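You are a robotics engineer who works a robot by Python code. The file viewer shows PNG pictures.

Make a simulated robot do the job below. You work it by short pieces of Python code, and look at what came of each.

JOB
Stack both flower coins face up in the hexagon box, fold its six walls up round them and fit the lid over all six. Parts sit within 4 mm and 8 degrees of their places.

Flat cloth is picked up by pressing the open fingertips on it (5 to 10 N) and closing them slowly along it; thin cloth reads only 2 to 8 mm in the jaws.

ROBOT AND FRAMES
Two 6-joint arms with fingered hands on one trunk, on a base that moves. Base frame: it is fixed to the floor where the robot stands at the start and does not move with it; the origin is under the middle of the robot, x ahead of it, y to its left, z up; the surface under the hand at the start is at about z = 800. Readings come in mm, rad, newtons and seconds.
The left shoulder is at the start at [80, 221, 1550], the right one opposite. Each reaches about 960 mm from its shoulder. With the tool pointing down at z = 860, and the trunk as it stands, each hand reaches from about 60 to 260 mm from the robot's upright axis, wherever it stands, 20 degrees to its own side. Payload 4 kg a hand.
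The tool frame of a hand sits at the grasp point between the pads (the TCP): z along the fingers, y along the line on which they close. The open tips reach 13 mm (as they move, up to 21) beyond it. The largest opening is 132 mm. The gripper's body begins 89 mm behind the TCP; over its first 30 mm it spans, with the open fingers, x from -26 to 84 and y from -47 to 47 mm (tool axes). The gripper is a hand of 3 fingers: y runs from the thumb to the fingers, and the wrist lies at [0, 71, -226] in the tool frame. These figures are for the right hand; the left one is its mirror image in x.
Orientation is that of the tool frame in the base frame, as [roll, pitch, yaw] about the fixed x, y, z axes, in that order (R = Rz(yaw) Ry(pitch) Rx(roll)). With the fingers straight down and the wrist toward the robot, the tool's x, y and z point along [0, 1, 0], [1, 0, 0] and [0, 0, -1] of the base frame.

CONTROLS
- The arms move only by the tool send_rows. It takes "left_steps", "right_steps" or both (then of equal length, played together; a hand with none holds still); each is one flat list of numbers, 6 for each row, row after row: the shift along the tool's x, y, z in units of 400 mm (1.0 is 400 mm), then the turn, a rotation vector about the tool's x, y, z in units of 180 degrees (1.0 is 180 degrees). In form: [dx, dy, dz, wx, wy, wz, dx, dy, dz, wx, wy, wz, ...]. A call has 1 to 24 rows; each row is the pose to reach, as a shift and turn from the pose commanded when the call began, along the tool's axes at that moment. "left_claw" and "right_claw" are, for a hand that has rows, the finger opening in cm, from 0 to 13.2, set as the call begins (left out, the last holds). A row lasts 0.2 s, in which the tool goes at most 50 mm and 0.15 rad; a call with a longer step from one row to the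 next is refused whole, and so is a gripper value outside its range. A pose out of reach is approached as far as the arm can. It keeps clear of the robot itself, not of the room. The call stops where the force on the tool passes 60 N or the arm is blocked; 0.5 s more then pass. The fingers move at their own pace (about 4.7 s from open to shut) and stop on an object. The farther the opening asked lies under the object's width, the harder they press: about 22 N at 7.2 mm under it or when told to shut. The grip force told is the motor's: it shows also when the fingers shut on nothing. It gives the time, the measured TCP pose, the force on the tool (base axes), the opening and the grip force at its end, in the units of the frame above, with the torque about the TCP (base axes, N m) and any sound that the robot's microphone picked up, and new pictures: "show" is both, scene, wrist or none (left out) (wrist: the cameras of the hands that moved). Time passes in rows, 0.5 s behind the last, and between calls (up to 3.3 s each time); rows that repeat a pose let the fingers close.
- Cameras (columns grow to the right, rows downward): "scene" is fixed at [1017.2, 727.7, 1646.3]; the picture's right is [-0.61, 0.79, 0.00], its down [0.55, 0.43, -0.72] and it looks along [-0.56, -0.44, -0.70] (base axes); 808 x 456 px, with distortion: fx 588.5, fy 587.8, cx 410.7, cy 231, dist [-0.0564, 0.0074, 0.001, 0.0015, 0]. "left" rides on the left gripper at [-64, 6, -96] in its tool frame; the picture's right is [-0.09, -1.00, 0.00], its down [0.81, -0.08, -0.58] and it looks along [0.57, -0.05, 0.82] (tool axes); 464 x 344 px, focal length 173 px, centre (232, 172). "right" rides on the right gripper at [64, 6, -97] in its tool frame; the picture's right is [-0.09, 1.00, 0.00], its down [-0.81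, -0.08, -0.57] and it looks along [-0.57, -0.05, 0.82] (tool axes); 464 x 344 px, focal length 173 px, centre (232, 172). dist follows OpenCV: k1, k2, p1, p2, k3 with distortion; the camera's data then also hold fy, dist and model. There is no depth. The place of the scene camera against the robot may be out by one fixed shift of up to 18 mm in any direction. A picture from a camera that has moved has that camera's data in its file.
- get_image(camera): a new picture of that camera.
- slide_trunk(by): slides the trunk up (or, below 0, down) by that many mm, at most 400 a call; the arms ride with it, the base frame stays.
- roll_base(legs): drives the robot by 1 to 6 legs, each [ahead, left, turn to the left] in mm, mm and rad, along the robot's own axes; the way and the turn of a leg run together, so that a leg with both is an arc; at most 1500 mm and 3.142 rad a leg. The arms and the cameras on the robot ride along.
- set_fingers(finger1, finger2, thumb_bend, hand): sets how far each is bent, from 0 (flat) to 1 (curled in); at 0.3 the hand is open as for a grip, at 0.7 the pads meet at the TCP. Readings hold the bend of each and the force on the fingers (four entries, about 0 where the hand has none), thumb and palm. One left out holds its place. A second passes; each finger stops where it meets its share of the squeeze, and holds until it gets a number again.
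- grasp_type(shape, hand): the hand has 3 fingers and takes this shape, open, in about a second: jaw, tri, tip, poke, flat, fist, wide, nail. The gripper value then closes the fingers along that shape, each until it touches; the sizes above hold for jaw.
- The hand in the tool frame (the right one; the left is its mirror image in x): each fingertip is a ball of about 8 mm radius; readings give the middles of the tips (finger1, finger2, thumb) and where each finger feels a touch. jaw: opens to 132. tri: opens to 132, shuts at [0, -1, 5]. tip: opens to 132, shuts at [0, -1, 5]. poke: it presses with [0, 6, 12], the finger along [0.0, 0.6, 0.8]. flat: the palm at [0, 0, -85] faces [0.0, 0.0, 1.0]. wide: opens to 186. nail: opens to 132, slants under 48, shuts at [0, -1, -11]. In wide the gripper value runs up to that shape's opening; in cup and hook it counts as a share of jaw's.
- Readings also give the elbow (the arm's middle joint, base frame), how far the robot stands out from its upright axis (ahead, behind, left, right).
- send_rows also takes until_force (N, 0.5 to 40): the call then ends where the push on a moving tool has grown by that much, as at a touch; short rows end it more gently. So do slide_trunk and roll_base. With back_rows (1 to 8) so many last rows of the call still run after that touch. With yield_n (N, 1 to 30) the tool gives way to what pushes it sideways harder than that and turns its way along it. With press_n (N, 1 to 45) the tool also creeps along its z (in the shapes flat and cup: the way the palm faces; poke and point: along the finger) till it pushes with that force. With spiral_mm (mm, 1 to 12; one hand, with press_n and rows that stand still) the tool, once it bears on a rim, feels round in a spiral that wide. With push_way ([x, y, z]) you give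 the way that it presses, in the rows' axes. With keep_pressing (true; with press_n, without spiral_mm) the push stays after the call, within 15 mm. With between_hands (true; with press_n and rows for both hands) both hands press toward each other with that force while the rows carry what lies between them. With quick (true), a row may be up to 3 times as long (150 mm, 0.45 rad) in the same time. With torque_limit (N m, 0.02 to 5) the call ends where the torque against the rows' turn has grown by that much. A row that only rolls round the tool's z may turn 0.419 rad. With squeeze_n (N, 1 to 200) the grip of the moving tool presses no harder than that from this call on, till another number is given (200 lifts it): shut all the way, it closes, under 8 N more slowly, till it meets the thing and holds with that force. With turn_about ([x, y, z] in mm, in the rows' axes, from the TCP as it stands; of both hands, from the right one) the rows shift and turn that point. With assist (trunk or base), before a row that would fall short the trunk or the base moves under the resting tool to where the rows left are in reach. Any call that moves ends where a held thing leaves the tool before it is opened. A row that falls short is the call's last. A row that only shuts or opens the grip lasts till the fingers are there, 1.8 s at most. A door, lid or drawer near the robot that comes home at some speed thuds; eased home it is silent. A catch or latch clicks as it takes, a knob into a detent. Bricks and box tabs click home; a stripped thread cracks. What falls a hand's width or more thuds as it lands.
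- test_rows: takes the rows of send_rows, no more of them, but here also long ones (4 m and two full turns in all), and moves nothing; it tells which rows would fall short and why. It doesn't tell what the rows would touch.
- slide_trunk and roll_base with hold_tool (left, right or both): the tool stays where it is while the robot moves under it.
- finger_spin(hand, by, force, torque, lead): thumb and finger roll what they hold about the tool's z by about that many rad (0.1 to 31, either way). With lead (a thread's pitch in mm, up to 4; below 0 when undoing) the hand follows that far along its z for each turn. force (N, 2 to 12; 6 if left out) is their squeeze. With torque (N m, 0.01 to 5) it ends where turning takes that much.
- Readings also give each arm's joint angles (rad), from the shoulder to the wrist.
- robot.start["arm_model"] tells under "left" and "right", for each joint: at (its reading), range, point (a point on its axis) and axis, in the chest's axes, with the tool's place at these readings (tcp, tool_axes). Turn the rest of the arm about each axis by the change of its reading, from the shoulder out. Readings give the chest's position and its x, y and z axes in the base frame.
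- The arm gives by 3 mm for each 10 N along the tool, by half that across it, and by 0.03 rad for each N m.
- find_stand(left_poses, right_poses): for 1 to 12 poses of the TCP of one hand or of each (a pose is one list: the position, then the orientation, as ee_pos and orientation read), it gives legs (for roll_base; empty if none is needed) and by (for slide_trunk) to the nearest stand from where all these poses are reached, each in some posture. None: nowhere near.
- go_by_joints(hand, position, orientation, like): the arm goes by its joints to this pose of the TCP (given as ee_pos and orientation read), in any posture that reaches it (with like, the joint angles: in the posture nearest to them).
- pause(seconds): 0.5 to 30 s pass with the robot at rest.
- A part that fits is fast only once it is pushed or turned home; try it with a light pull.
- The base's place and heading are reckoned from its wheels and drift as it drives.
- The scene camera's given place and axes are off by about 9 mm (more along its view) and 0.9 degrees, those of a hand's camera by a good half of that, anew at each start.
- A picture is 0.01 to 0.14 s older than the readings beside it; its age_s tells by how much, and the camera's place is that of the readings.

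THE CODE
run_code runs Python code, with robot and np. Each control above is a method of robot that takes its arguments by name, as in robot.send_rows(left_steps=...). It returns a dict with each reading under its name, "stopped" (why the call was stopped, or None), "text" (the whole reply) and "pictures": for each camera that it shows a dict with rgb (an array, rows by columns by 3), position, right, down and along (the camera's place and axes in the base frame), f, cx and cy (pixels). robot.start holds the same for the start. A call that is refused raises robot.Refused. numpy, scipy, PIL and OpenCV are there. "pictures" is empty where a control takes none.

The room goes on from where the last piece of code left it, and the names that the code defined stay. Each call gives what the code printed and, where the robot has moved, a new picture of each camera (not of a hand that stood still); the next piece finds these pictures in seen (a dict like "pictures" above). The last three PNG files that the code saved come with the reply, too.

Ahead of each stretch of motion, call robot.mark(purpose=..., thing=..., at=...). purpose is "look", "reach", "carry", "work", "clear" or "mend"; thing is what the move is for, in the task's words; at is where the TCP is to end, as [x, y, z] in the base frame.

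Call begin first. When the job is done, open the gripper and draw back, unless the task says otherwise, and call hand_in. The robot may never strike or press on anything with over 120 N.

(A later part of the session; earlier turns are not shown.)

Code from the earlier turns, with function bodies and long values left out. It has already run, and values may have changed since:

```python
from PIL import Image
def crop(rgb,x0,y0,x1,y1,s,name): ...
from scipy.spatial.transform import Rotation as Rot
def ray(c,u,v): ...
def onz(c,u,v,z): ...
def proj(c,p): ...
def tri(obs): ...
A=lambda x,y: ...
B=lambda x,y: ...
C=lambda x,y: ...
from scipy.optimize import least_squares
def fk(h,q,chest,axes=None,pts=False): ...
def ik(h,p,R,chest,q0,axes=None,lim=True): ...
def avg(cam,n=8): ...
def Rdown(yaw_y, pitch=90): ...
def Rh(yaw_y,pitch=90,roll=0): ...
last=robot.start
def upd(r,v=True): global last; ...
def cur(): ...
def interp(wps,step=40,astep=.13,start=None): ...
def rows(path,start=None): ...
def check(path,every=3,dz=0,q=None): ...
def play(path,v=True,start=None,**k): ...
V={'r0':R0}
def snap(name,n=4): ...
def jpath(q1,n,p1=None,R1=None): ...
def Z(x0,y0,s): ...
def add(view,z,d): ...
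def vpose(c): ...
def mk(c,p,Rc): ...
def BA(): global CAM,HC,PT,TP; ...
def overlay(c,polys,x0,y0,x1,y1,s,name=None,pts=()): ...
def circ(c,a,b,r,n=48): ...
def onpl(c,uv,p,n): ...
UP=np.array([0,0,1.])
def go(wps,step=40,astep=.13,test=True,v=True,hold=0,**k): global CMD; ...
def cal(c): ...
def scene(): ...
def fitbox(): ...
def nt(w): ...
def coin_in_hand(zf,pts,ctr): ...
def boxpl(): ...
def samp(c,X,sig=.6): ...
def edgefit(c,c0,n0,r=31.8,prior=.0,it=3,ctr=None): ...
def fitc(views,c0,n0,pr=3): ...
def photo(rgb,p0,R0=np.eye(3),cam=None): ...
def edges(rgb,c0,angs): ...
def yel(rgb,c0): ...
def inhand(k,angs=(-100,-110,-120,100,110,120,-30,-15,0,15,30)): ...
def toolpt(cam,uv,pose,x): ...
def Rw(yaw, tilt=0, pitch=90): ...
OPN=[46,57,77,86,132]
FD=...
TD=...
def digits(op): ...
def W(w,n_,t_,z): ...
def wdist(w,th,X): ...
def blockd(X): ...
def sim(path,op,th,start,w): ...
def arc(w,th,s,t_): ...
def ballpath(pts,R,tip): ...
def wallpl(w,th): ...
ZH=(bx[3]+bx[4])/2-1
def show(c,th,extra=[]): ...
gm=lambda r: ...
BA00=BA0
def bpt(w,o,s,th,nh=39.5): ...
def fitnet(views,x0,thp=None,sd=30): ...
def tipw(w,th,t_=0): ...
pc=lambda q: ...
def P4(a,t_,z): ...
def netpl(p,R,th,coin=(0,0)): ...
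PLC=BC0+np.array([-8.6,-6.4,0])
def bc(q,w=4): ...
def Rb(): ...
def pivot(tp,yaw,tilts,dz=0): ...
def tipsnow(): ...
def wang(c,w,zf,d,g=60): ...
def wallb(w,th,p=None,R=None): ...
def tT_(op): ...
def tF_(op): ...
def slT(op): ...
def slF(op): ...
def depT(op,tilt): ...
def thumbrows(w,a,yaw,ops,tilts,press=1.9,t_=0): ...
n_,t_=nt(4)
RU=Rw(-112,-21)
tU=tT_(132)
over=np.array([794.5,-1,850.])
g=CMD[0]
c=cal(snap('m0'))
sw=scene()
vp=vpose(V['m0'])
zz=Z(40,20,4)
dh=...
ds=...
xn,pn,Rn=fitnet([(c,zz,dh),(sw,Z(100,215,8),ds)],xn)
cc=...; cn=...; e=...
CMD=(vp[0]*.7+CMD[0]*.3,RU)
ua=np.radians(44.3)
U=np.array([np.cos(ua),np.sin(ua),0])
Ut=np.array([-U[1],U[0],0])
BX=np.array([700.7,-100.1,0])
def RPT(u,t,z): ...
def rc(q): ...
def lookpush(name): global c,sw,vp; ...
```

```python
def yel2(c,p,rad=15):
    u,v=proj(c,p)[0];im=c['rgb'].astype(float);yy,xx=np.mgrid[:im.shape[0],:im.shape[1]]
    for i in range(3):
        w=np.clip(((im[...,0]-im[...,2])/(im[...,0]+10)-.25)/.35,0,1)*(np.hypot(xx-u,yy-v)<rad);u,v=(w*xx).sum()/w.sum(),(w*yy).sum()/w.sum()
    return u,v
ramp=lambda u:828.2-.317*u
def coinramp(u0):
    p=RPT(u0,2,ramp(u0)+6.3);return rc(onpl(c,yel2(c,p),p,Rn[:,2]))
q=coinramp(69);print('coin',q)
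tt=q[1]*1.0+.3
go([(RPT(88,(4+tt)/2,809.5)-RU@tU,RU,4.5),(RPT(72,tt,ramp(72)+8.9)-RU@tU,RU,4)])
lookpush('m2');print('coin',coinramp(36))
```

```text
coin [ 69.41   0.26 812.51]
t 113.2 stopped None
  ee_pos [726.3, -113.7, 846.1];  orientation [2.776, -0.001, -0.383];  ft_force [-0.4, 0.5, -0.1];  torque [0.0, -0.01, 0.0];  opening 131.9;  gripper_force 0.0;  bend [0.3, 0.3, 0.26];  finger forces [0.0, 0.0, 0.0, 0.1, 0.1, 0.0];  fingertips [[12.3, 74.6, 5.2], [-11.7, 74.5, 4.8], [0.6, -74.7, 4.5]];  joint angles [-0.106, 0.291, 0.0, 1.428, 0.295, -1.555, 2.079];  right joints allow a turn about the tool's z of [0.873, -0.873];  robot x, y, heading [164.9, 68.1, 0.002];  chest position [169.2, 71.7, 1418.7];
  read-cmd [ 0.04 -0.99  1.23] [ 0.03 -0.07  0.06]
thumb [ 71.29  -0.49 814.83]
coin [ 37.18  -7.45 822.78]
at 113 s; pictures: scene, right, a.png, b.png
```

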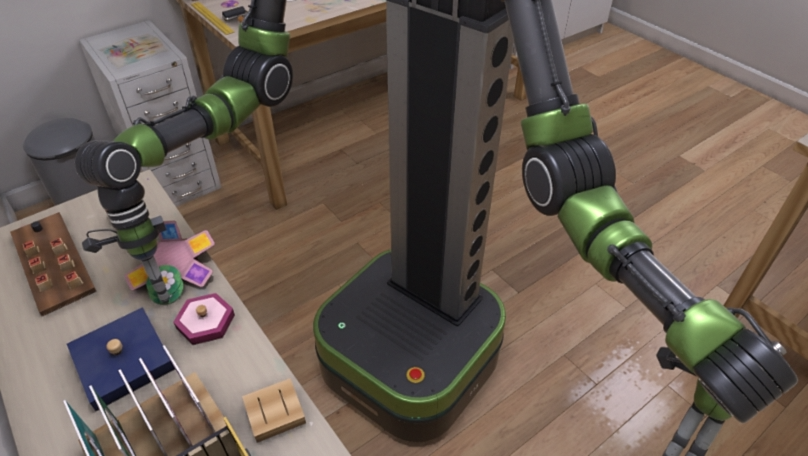

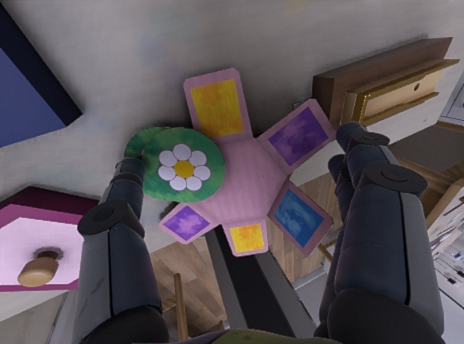

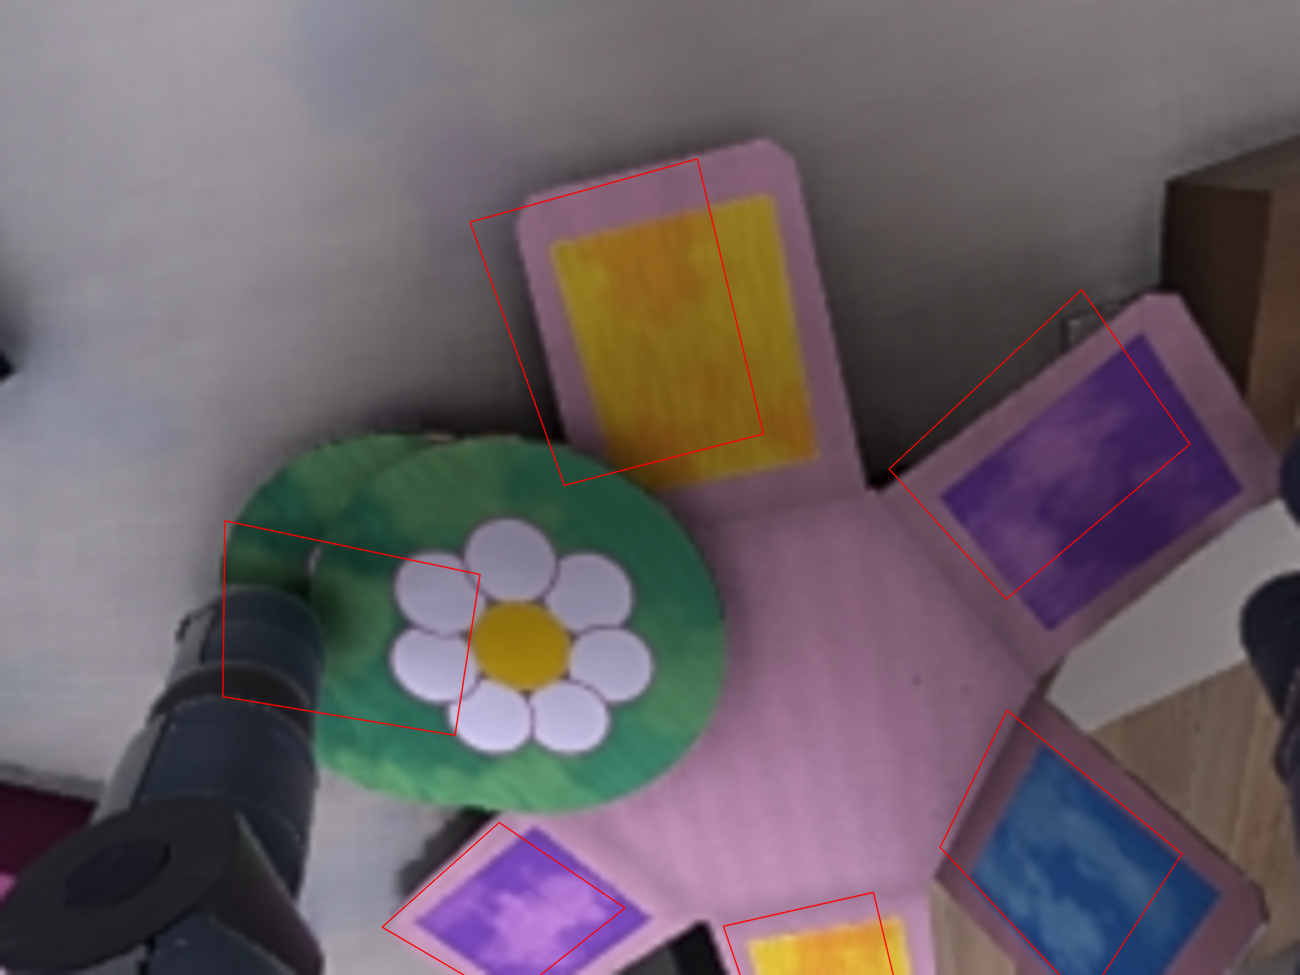

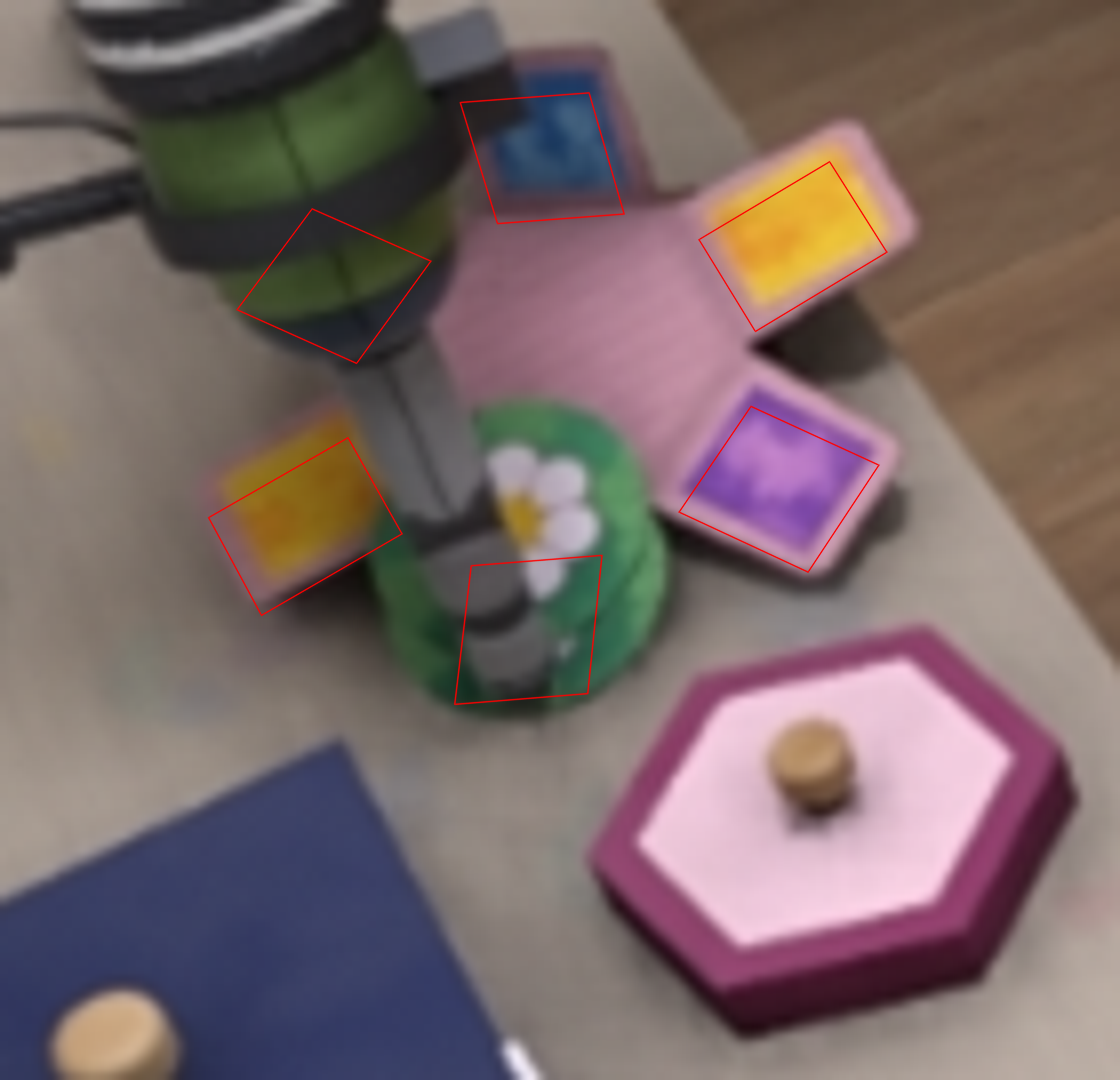

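```python
zz=Z(80,40,5)
dh={(0,1,1):(548,243),(0,1,-1):(772,192),(0,0,-1):(819,457),(5,1,1):(1143,334),(5,1,-1):(1244,489),(5,0,1):(939,495),(5,0,-1):(1049,633),(2,0,-1):(534,826),(2,0,1):(654,917),(2,1,-1):(413,921),(3,0,-1):(746,940),(3,0,1):(902,917),(4,0,1):(1044,741),(4,0,-1):(970,877),(4,1,1):(1221,891),'c':(521,645)}
xn,pn,Rn=fitnet([(c,zz,dh)],xn,sd=2)
def inbox(q,w=1):
    a=np.radians(60*w);d=Rn.T@(q-pn);return np.array([d[0]*np.cos(a)+d[1]*np.sin(a),-d[0]*np.sin(a)+d[1]*np.cos(a),d[2]])
def circfit(c,zz,pts,h):
    Q=np.array([inbox(onpl(c,zz(*p),pn+Rn[:,2]*h,Rn[:,2]))[:2] for p in pts]);s=least_squares(lambda x:np.linalg.norm(Q-x,axis=1)-31.8,Q.mean(0)-[15,0]);return s.x,s.fun
print('top',inbox(pn+Rn@np.r_[xn[12:],6]),'lower',circfit(c,zz,[(220,580),(300,459),(400,433),(330,775),(420,804)],3),'thumb',inbox(vp[0]+vp[1]@tU),'centre',rc(pn),'plinth',rc(PLC),'tip',rc(pn+Rn@tipw(1,0)))
```

```text
centre [ 694.77 -103.69  830.85] shift [5.56 9.67 4.35] tilt 20.4 toward 44.0 rot [-13.8   15.03   2.51] walls [-0.52  3.33 -1.19  2.97 62.79 -1.39] coin [27.79 35.21] rms 0.35
top [44.39 -6.46  6.  ] lower (array([58.71, -0.87]), array([-0.44, -0.04,  0.77,  0.72,  0.03])) thumb [78.5   1.44 12.51] centre [ -6.75   1.57 830.85] plinth [-28.11  -0.04 826.5 ] tip [ 74.08  -1.57 800.78]
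at 113 s; pictures: none, as the robot has not moved
```

```python
CMD=(vp[0]*.5+CMD[0]*.5,RU)
pv=RPT(8.6,1.5,825)
def untilt(n4_,h,ang):
    a=np.radians(ang);d=-(n4_+16.3);return pv+U*(d*np.cos(a)+(h+1.5)*np.sin(a))+UP*(-d*np.sin(a)+(h+1.5)*np.cos(a))
b0=CMD[0]+RU@tU
end=untilt(39,15,0)+(PLC-RPT(-7.7,1.5,826.5))
robot.mark(purpose='mend',thing='hexagon box',at=(end-RU@tU).tolist())
wp=[(b0+UP*14+U*4-RU@tU,RU,8),(untilt(-20,24,20.4)-RU@tU,RU,20),(untilt(28,18,20.4)-RU@tU,RU,17),(untilt(37,15.5,20.4)-RU@tU,RU,5)]+[(untilt(39,15,a)-RU@tU,RU) for a in(17,13.5,10,6.5,3,0)]+[(end-RU@tU,RU,3.6)]
go(wp)
pn=PLC.copy();Rn=Rot.from_euler('z',BA00+2.5,degrees=True).as_matrix();xn[6:12]=[0,0,0,0,62,0]
c=cal(snap('m3'));sw=scene();vp=vpose(V['m3'])
overlay(c,netpl(pn,Rn,xn[6:12])[:6],0,20,260,260,5,'a.png');overlay(sw,netpl(pn,Rn,xn[6:12])[:6],100,195,240,330,8,'b.png');
```

```text
t 117.9 stopped None
  ee_pos [625.4, -210.5, 871.7];  orientation [2.776, 0.001, -0.384];  ft_force [0.4, 0.0, 0.0];  torque [0.01, -0.04, 0.0];  opening 131.9;  gripper_force 0.1;  bend [0.3, 0.3, 0.26];  finger forces [0.0, 0.0, 0.0, 0.0, 0.3, 0.0];  fingertips [[12.3, 74.6, 5.2], [-11.7, 74.5, 4.8], [0.6, -74.7, 4.5]];  joint angles [0.113, 0.031, 0.0, 1.833, 0.33, -1.761, 1.916];  right joints allow a turn about the tool's z of [1.047, -0.349];  robot x, y, heading [164.9, 68.1, 0.002];  chest position [168.1, 70.8, 1419.1];
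  read-cmd [-1.72 -0.2  -0.4 ] [ 0.07  0.03 -0.  ]
at 118 s; pictures: scene, right, a.png, b.png
```

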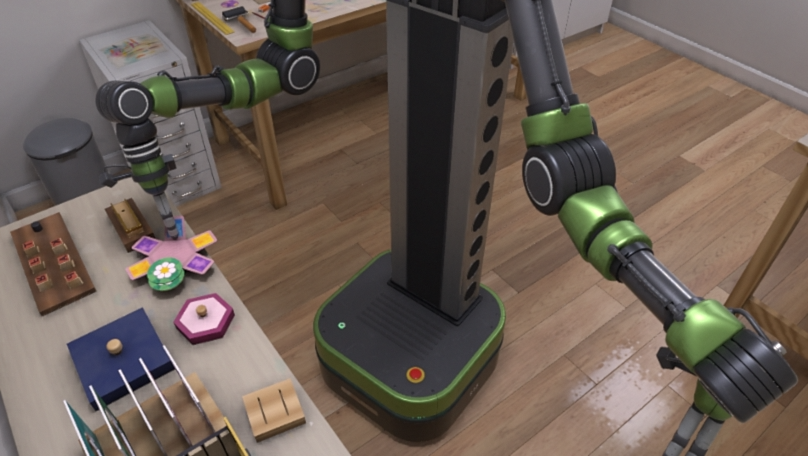

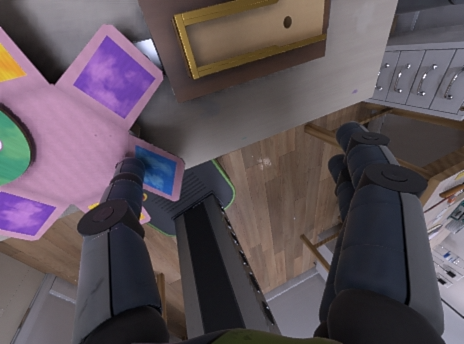

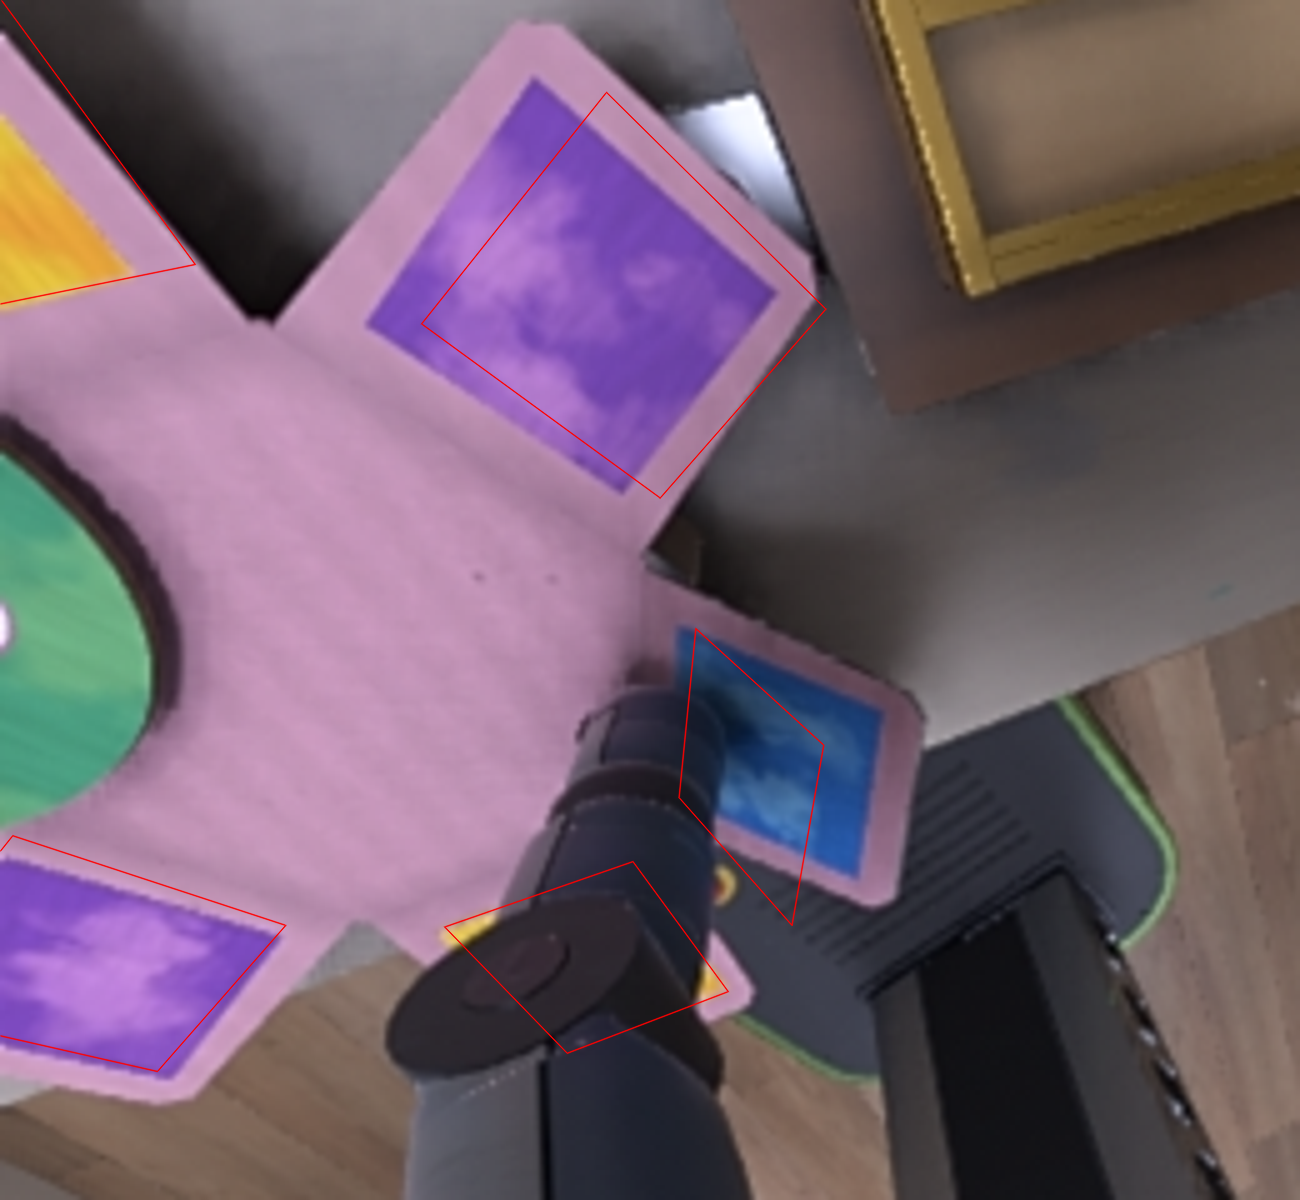

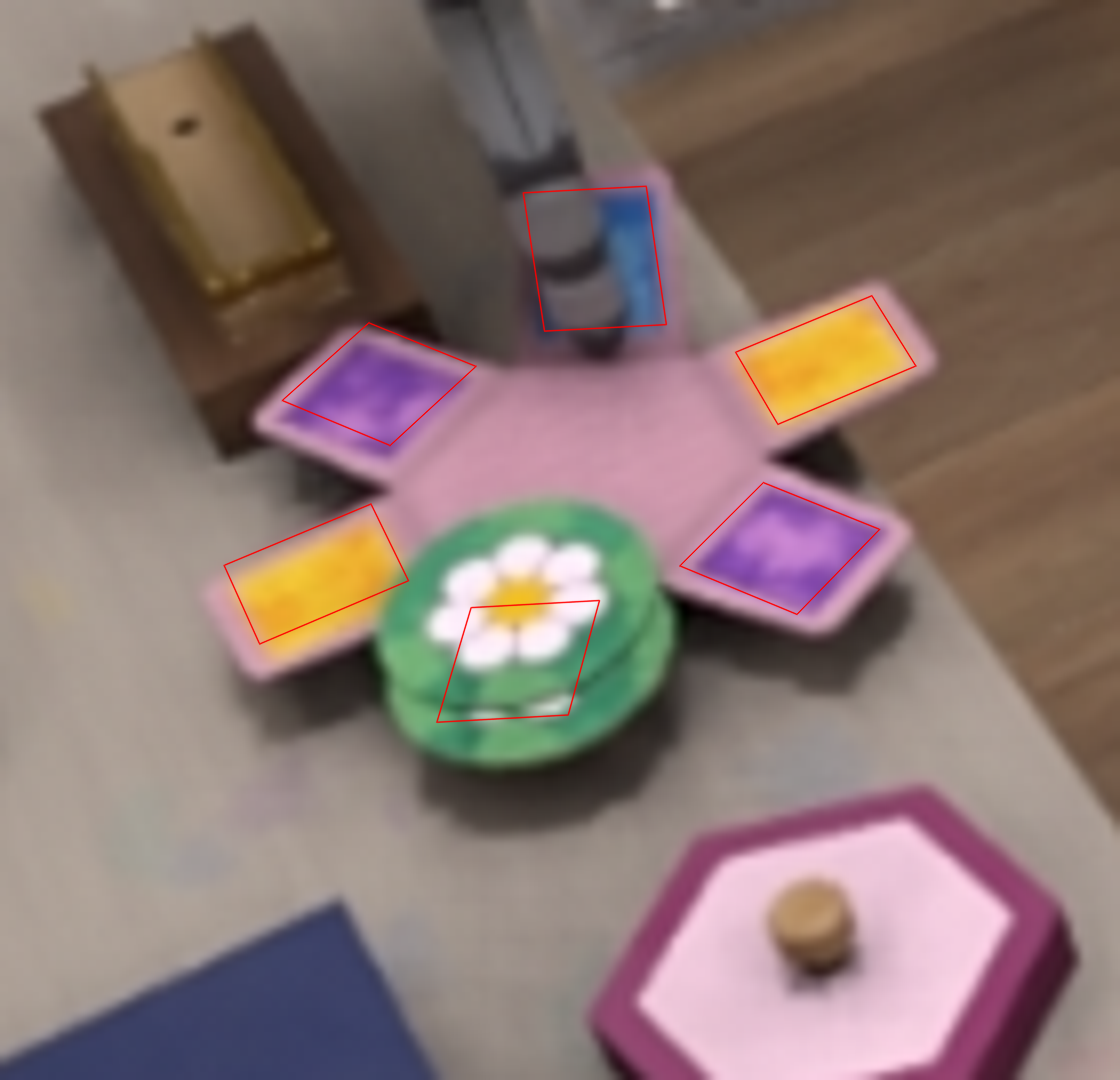

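```python
import inspect
S=scene();c=snap('n0');C=cal(c)
Image.fromarray(S['rgb']).resize((1616,912),Image.BICUBIC).save('s.png')
Image.fromarray(C['rgb']).resize((464*3,344*3),Image.BICUBIC).save('h.png')
print(proj(S,np.array([684,-117,826.5])),proj(C,np.array([684,-117,826.5])))
print(last['text'])
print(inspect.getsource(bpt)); print(xn,pn,Rn)
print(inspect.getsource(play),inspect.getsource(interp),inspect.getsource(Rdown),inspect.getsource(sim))
```

```text
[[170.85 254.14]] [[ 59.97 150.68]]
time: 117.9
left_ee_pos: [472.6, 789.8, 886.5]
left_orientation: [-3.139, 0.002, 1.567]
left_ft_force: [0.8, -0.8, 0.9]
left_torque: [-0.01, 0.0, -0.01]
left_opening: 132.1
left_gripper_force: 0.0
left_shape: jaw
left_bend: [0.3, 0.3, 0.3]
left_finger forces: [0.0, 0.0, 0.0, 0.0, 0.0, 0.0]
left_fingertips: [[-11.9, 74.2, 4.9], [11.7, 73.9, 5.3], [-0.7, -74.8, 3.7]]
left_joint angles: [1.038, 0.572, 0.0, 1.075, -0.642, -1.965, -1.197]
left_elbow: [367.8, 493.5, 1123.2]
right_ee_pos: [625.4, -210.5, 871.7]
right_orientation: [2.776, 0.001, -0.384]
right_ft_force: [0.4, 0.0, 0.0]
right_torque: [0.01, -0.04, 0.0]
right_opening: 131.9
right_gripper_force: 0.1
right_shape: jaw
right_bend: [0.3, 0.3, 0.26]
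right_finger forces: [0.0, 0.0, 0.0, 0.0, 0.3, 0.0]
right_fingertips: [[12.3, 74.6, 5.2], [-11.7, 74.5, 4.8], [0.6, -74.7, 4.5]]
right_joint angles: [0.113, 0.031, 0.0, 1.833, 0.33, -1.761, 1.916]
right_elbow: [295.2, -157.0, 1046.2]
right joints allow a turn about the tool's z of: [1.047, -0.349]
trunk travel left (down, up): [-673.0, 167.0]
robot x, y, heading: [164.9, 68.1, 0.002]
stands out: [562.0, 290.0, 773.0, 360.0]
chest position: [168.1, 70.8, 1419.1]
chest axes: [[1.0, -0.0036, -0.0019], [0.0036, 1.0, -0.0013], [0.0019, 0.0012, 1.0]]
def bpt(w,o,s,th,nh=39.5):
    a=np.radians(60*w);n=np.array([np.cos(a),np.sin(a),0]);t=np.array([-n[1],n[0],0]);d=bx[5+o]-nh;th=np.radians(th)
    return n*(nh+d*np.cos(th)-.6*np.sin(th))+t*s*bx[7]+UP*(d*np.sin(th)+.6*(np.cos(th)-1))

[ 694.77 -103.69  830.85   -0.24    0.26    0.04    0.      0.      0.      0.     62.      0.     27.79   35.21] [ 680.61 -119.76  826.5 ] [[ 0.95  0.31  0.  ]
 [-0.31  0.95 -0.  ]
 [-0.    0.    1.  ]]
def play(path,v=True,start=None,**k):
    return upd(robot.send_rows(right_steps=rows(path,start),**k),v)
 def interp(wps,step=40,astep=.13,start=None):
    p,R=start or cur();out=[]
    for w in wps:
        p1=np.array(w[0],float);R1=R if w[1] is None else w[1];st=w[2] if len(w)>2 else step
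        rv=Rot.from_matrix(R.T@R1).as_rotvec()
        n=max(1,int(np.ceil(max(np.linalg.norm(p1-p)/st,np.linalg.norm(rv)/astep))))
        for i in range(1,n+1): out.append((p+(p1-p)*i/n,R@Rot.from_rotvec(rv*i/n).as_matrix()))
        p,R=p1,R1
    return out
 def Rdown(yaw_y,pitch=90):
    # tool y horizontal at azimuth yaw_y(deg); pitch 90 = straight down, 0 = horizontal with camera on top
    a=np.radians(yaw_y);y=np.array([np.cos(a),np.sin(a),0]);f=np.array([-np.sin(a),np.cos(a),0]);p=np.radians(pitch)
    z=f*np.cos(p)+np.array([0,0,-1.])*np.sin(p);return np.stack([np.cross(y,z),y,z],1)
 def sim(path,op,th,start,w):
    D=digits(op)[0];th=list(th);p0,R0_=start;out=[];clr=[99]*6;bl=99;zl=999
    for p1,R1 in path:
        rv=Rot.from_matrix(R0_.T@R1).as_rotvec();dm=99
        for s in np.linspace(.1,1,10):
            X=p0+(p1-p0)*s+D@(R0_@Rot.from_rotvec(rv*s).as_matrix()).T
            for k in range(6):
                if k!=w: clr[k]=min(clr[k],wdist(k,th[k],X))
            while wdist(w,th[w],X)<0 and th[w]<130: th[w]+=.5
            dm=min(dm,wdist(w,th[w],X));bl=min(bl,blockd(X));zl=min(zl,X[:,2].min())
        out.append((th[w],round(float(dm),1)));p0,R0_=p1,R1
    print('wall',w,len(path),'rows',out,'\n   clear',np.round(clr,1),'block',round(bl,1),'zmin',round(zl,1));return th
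at 118 s; pictures: s.png, h.png
```

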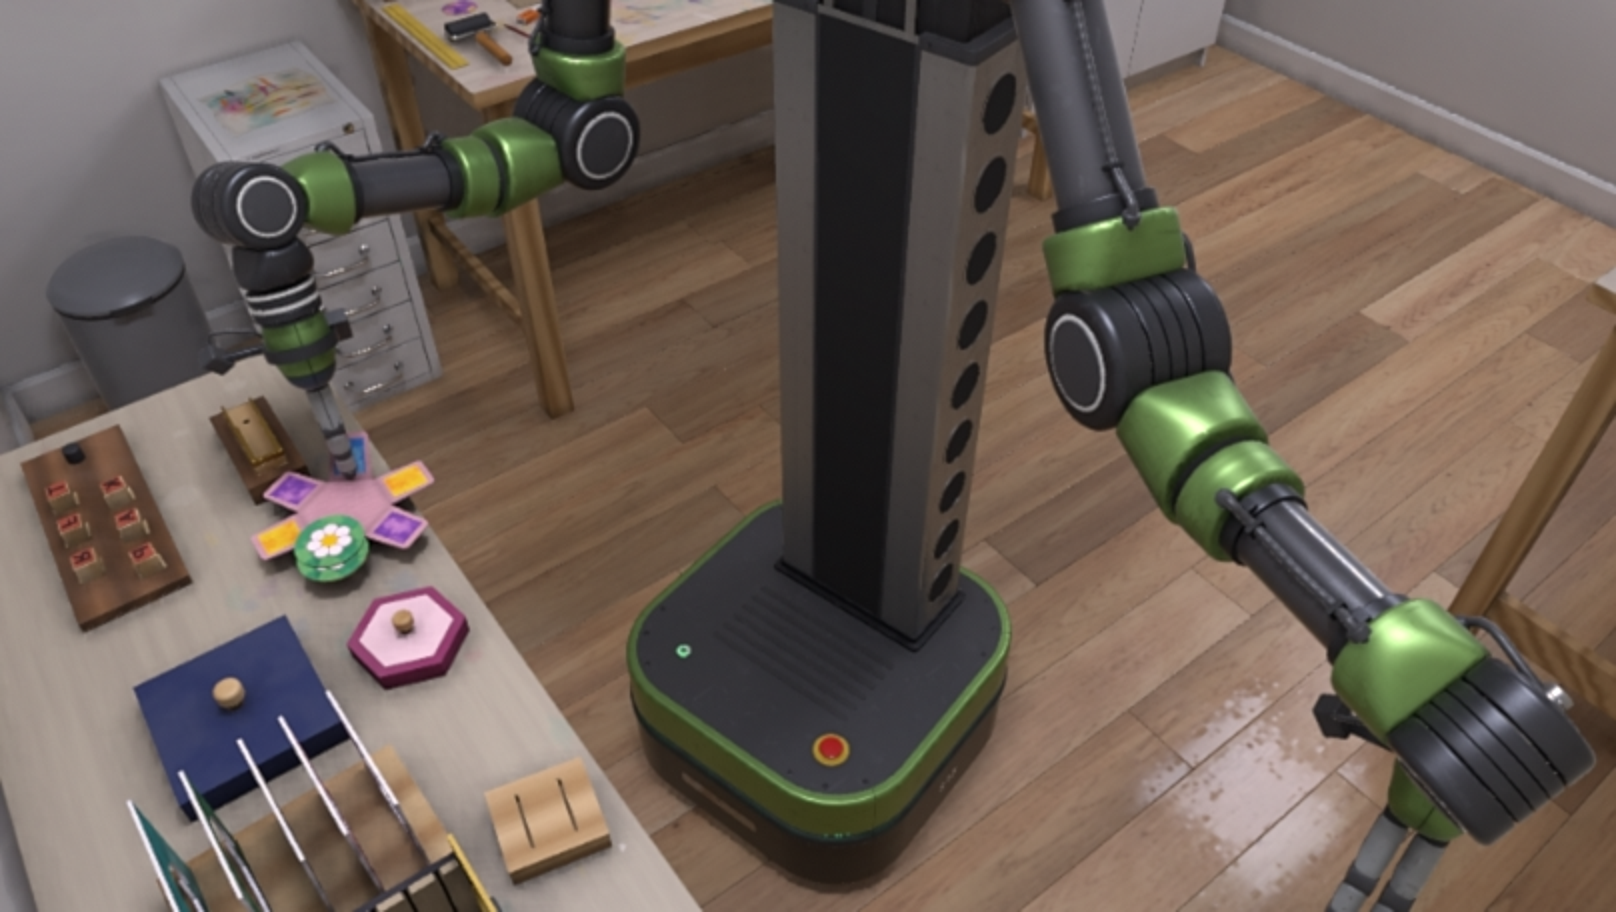

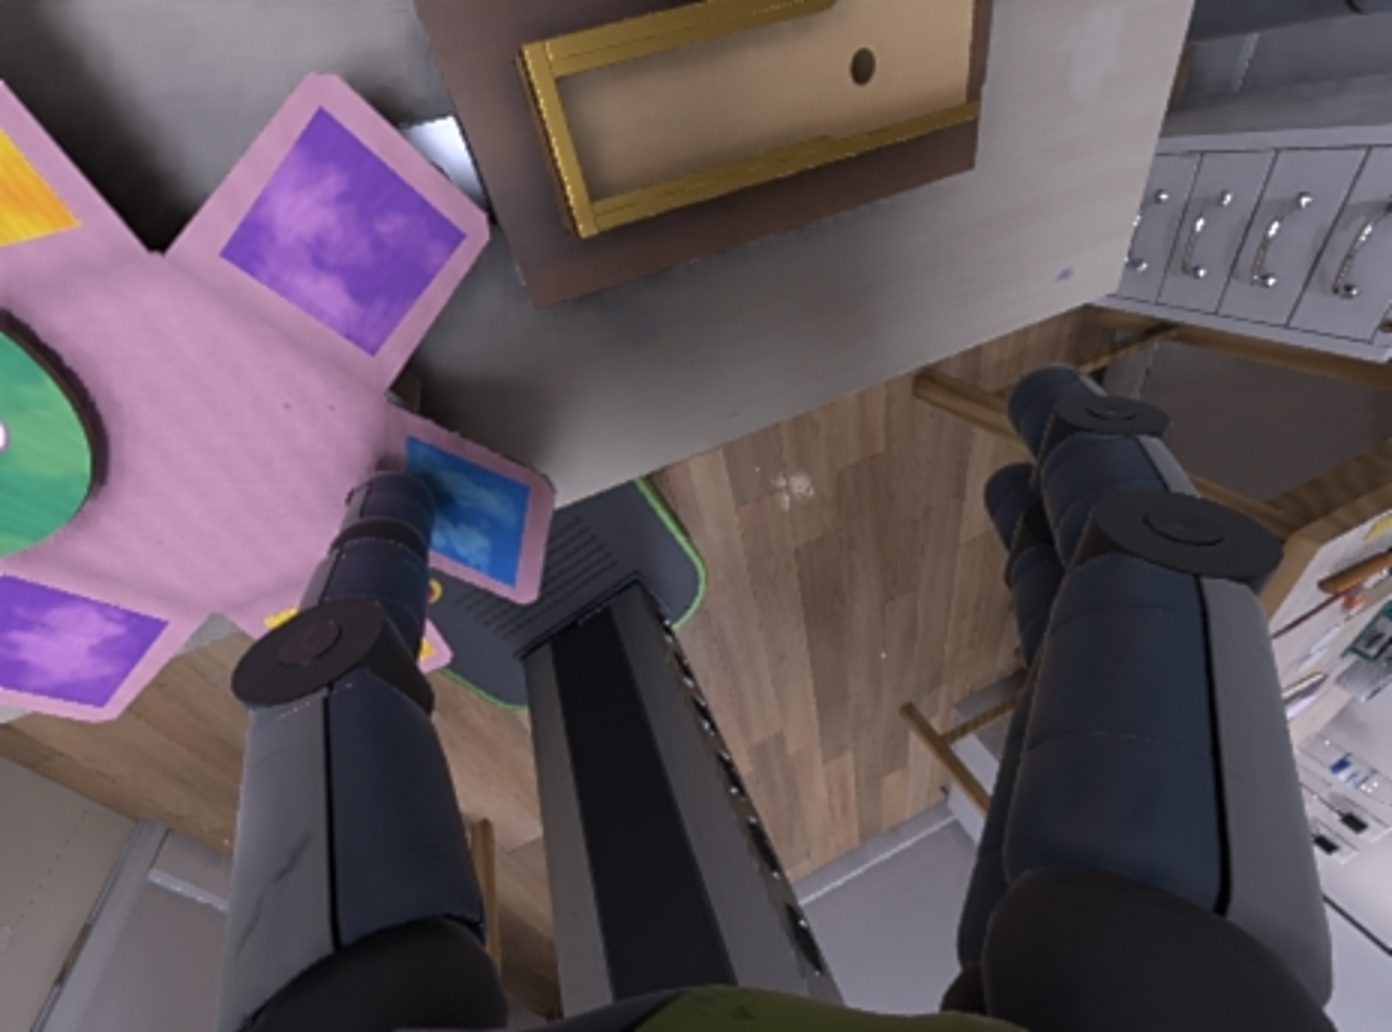

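```python
crop(S['rgb'],115,205,225,305,12,'s.png')
```

```text
at 118 s; pictures: s.png
```

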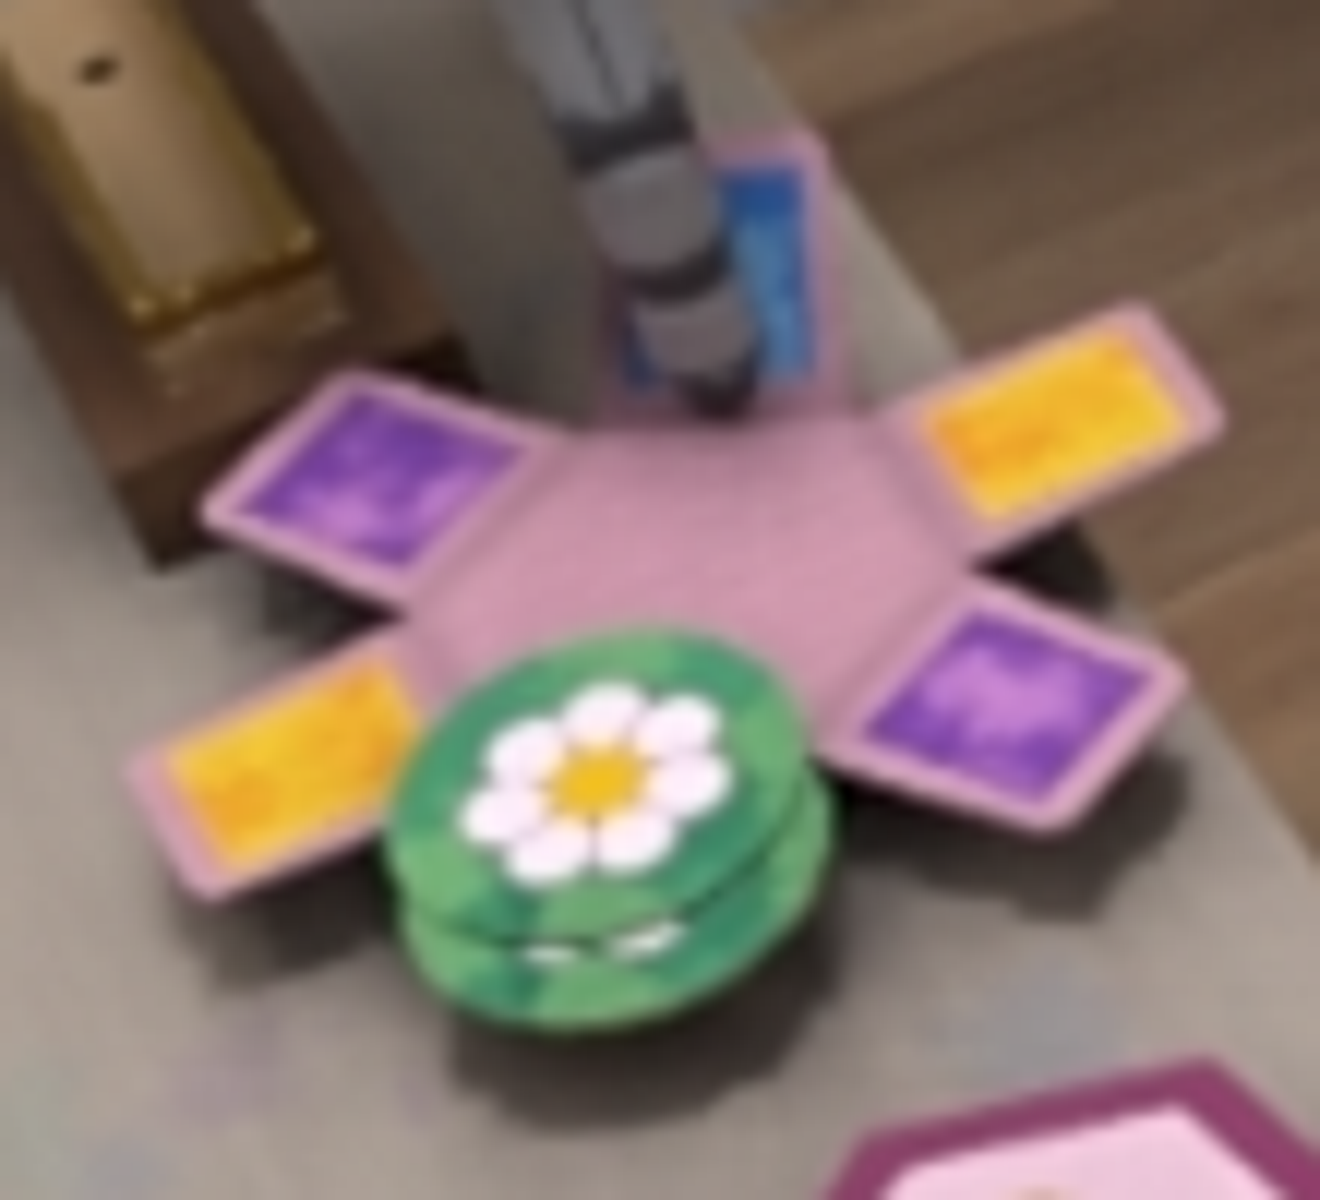

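```python
zs=Z(115,205,12);zh=Z(0,0,3)
dS={(5,0,1):(408,572),(5,0,-1):(527,446),(5,1,1):(233,510),(5,1,-1):(357,387),
(3,0,1):(915,425),(3,0,-1):(987,530),(3,1,1):(1118,325),(3,1,-1):(1190,424),
(2,0,1):(977,603),(2,0,-1):(858,737),(2,1,1):(1157,674),(2,1,-1):(1040,806),
(0,0,-1):(377,650),(0,1,-1):(162,760),(0,1,1):(233,873),(4,1,-1):(808,160),(4,0,-1):(817,378),(4,0,1):(625,392),'c':(597,784)}
dH={(5,0,1):(220,254),(5,0,-1):(375,356),(5,1,1):(321,106),(5,1,-1):(464,235),(4,0,1):(407,436),(4,1,1):(529,487),(4,1,-1):(517,587),(2,0,1):(168,621),(2,1,1):(104,707),(0,0,-1):(80,226)}
x0=np.array([684,-117,826.5,0,0,.04,0,0,0,0,50,0,20,30.])
xn,pn,Rn=fitnet([(S,zs,dS),(C,zh,dH)],x0)
_=fitnet([(S,zs,dS)],x0,sd=3);_=fitnet([(C,zh,dH)],x0,sd=3)
p,R=vpose(c);print('thumb',inbox(p+R@tU,4),p+R@tU, 'PLC',inbox(np.array([680.6,-119.8,826.5]),1))
print(circfit(S,zs,[(420,985),(500,1025),(580,1033),(680,1010),(770,950),(825,870),(833,820)],3))
print(circfit(S,zs,[(385,850),(430,725),(520,655),(640,622),(750,650),(808,750),(700,905),(560,945)],6))
```

```text
centre [ 681.38 -116.21  826.36] shift [-7.83 -2.84 -0.15] tilt 0.3 toward 94.0 rot [-0.26 -0.01  5.19] walls [-0.16 -0.   -1.3   0.99 40.28  0.07] coin [28.22 37.5 ] rms 0.46
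centre [ 680.33 -120.5   822.47] shift [-8.88 -7.14 -4.04] tilt 0.9 toward 125.0 rot [-0.75 -0.47  5.29] walls [-0.83 -0.    0.09  1.1  49.08 -0.24] coin [27.86 37.8 ] rms 0.39
centre [ 681.1  -116.1   826.35] shift [-8.11 -2.74 -0.15] tilt 1.7 toward -153.0 rot [ 0.7  -1.51  5.27] walls [-0.39 -0.   -1.77 -0.   43.09  0.13] coin [-0.  0.] rms 0.62
thumb [42.93  0.26 14.61] [ 651.11 -146.59  841.1 ] PLC [-3.09 -2.    0.13]
(array([63.5 , -0.56]), array([ 0.9 , -0.37, -0.12,  0.21, -0.23,  0.09,  0.59]))
(array([46.31, -5.6 ]), array([0.54, 0.38, 1.56, 2.03, 0.28, 0.04, 2.38, 1.67]))
at 118 s; pictures: none, as the robot has not moved
```

```python
print(OPN); print(FD.round(1)); print(TD.round(1)); print([slT(o) for o in OPN])
BC=np.array([pn[0],pn[1],826.5]);BA0=BA00+np.degrees(xn[5]);print(BC,BA0,ZH)
def trial(chest,yaw,tilt,pos,head=0):
    ax=Rot.from_euler('z',head,degrees=True).as_matrix().T
    q=np.array(last['right_joint angles'])
    for y in np.linspace(-112,yaw,8):
        q,e=ik('right',pos,Rw(y,tilt),np.array(chest,float),q,ax,lim=False)
    return q,e
for chest in [(168,71,1419),(168,71,1560),(320,71,1560),(280,71,1560)]:
    print(chest)
    for yaw in(-135,-75,-15,45,105,165):
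        print('  ',yaw,[ (tl,np.round(trial(chest,yaw,tl,BC+np.array([np.cos(np.radians(yaw)),np.sin(np.radians(yaw)),0])*(30 if tl>0 else -30)+UP*12)[0][3:],2).tolist()) for tl in(16,-16)])
```

```text
[46, 57, 77, 86, 132]
[[ 51.7 -45.9  44.1 -12.3  30.7   5. ]
 [ 53.4 -46.6  49.5 -13.   36.4   5. ]
 [ 55.3 -47.6  55.8 -15.   46.4   5. ]
 [ 56.8 -49.5  58.5 -15.7  51.    5. ]
 [ 55.5 -50.   68.2 -17.   74.    5. ]]
[[-54.3 -45.8 -31.5   4.2]
 [-57.4 -47.7 -36.8   4.2]
 [-60.5 -49.8 -47.6   4.2]
 [-61.  -50.6 -51.8   4.2]
 [-57.3 -49.5 -75.2   4.2]]
[np.float64(25.0), np.float64(22.0), np.float64(13.0), np.float64(9.0), np.float64(-19.0)]
[ 681.38 -116.21  826.5 ] -15.17050173833406 825.5034318610954
(168, 71, 1419)
   -135 [(16, [1.79, 0.87, -1.18, 1.98]), (-16, [1.52, 0.26, -1.39, 2.47])]
   -75 [(16, [1.26, 0.91, -1.98, 1.27]), (-16, [1.6, 0.42, -1.78, 1.53])]
   -15 [(16, [0.62, 0.27, -2.27, 0.32]), (-16, [1.66, 0.17, -2.14, 0.43])]
   45 [(16, [0.82, -0.56, -2.24, -0.68]), (-16, [1.64, -0.32, -2.05, -0.85])]
   105 [(16, [1.47, -0.98, -1.76, -1.51]), (-16, [1.57, -0.41, -1.63, -1.85])]
   165 [(16, [1.89, -0.6, -0.84, -2.4]), (-16, [1.5, -0.14, -1.32, -2.81])]
(168, 71, 1560)
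   -135 [(16, [1.28, 1.07, -0.94, 1.58]), (-16, [0.99, 0.31, -0.96, 2.33])]
   -75 [(16, [0.31, 0.81, -1.55, 0.77]), (-16, [1.09, 0.42, -1.38, 1.35])]
   -15 [(16, [0.21, 0.21, -1.73, 0.2]), (-16, [1.17, 0.14, -1.72, 0.35])]
   45 [(16, [0.21, -0.44, -1.68, -0.41]), (-16, [1.15, -0.28, -1.63, -0.72])]
   105 [(16, [-0.43, -1.12, -1.13, -0.52]), (-16, [1.06, -0.44, -1.22, -1.67])]
   165 [(16, [-0.96, -2.61, -0.97, -0.0]), (-16, [0.97, -0.17, -0.88, -2.73])]
(320, 71, 1560)
   -135 [(16, [1.59, 1.08, -1.07, 1.42]), (-16, [1.51, 0.28, -1.03, 2.42])]
   -75 [(16, [1.23, 0.78, -1.84, 0.93]), (-16, [1.56, 0.42, -1.4, 1.43])]
   -15 [(16, [0.85, 0.24, -2.09, 0.26]), (-16, [1.61, 0.17, -1.73, 0.41])]
   45 [(16, [0.93, -0.4, -2.06, -0.45]), (-16, [1.6, -0.27, -1.67, -0.7])]
   105 [(16, [1.34, -0.88, -1.69, -1.07]), (-16, [1.55, -0.43, -1.29, -1.68])]
   165 [(16, [1.64, -1.14, -0.71, -1.59]), (-16, [1.5, -0.17, -0.97, -2.72])]
(280, 71, 1560)
   -135 [(16, [1.53, 1.08, -1.02, 1.48]), (-16, [1.41, 0.28, -1.03, 2.4])]
   -75 [(16, [1.1, 0.79, -1.8, 0.94]), (-16, [1.47, 0.42, -1.41, 1.41])]
   -15 [(16, [0.54, 0.22, -1.98, 0.23]), (-16, [1.52, 0.16, -1.75, 0.4])]
   45 [(16, [0.7, -0.41, -1.98, -0.44]), (-16, [1.51, -0.28, -1.68, -0.71])]
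   105 [(16, [1.25, -0.9, -1.64, -1.11]), (-16, [1.45, -0.43, -1.29, -1.69])]
   165 [(16, [1.59, -1.09, -0.63, -1.72]), (-16, [1.4, -0.17, -0.97, -2.73])]
at 118 s; pictures: none, as the robot has not moved
```

```python
p,R=vpose(V['n0']);print(CMD[0]-p)
tgt=CMD[0]+nt(1)[0]*9+UP*3
robot.mark(purpose='mend',thing='hexagon box',at=tgt.tolist())
r=go([(tgt,None,3)])
S=scene();c=snap('n1');C=cal(c)
crop(S['rgb'],115,205,225,305,12,'s.png');crop(C['rgb'],0,0,260,260,5,'h.png')
```

```text
[ 1.6  -0.35  0.55]
t 119.1 stopped None
  ee_pos [633.9, -203.7, 875.8];  orientation [2.776, 0.001, -0.384];  ft_force [-0.1, -0.4, -0.2];  torque [0.02, 0.0, 0.0];  opening 131.9;  gripper_force 0.1;  bend [0.3, 0.3, 0.26];  finger forces [0.0, 0.1, 0.1, 0.1, 0.1, 0.1];  fingertips [[12.3, 74.6, 5.2], [-11.7, 74.5, 4.8], [0.6, -74.7, 4.5]];  joint angles [0.096, 0.051, 0.0, 1.822, 0.326, -1.765, 1.936];  right joints allow a turn about the tool's z of [1.047, -0.349];  robot x, y, heading [164.9, 68.1, 0.002];  chest position [168.2, 70.8, 1419.1];
  read-cmd [0.39 0.25 0.7 ] [ 0.07  0.03 -0.  ]
at 119 s; pictures: scene, right, s.png, h.png
```

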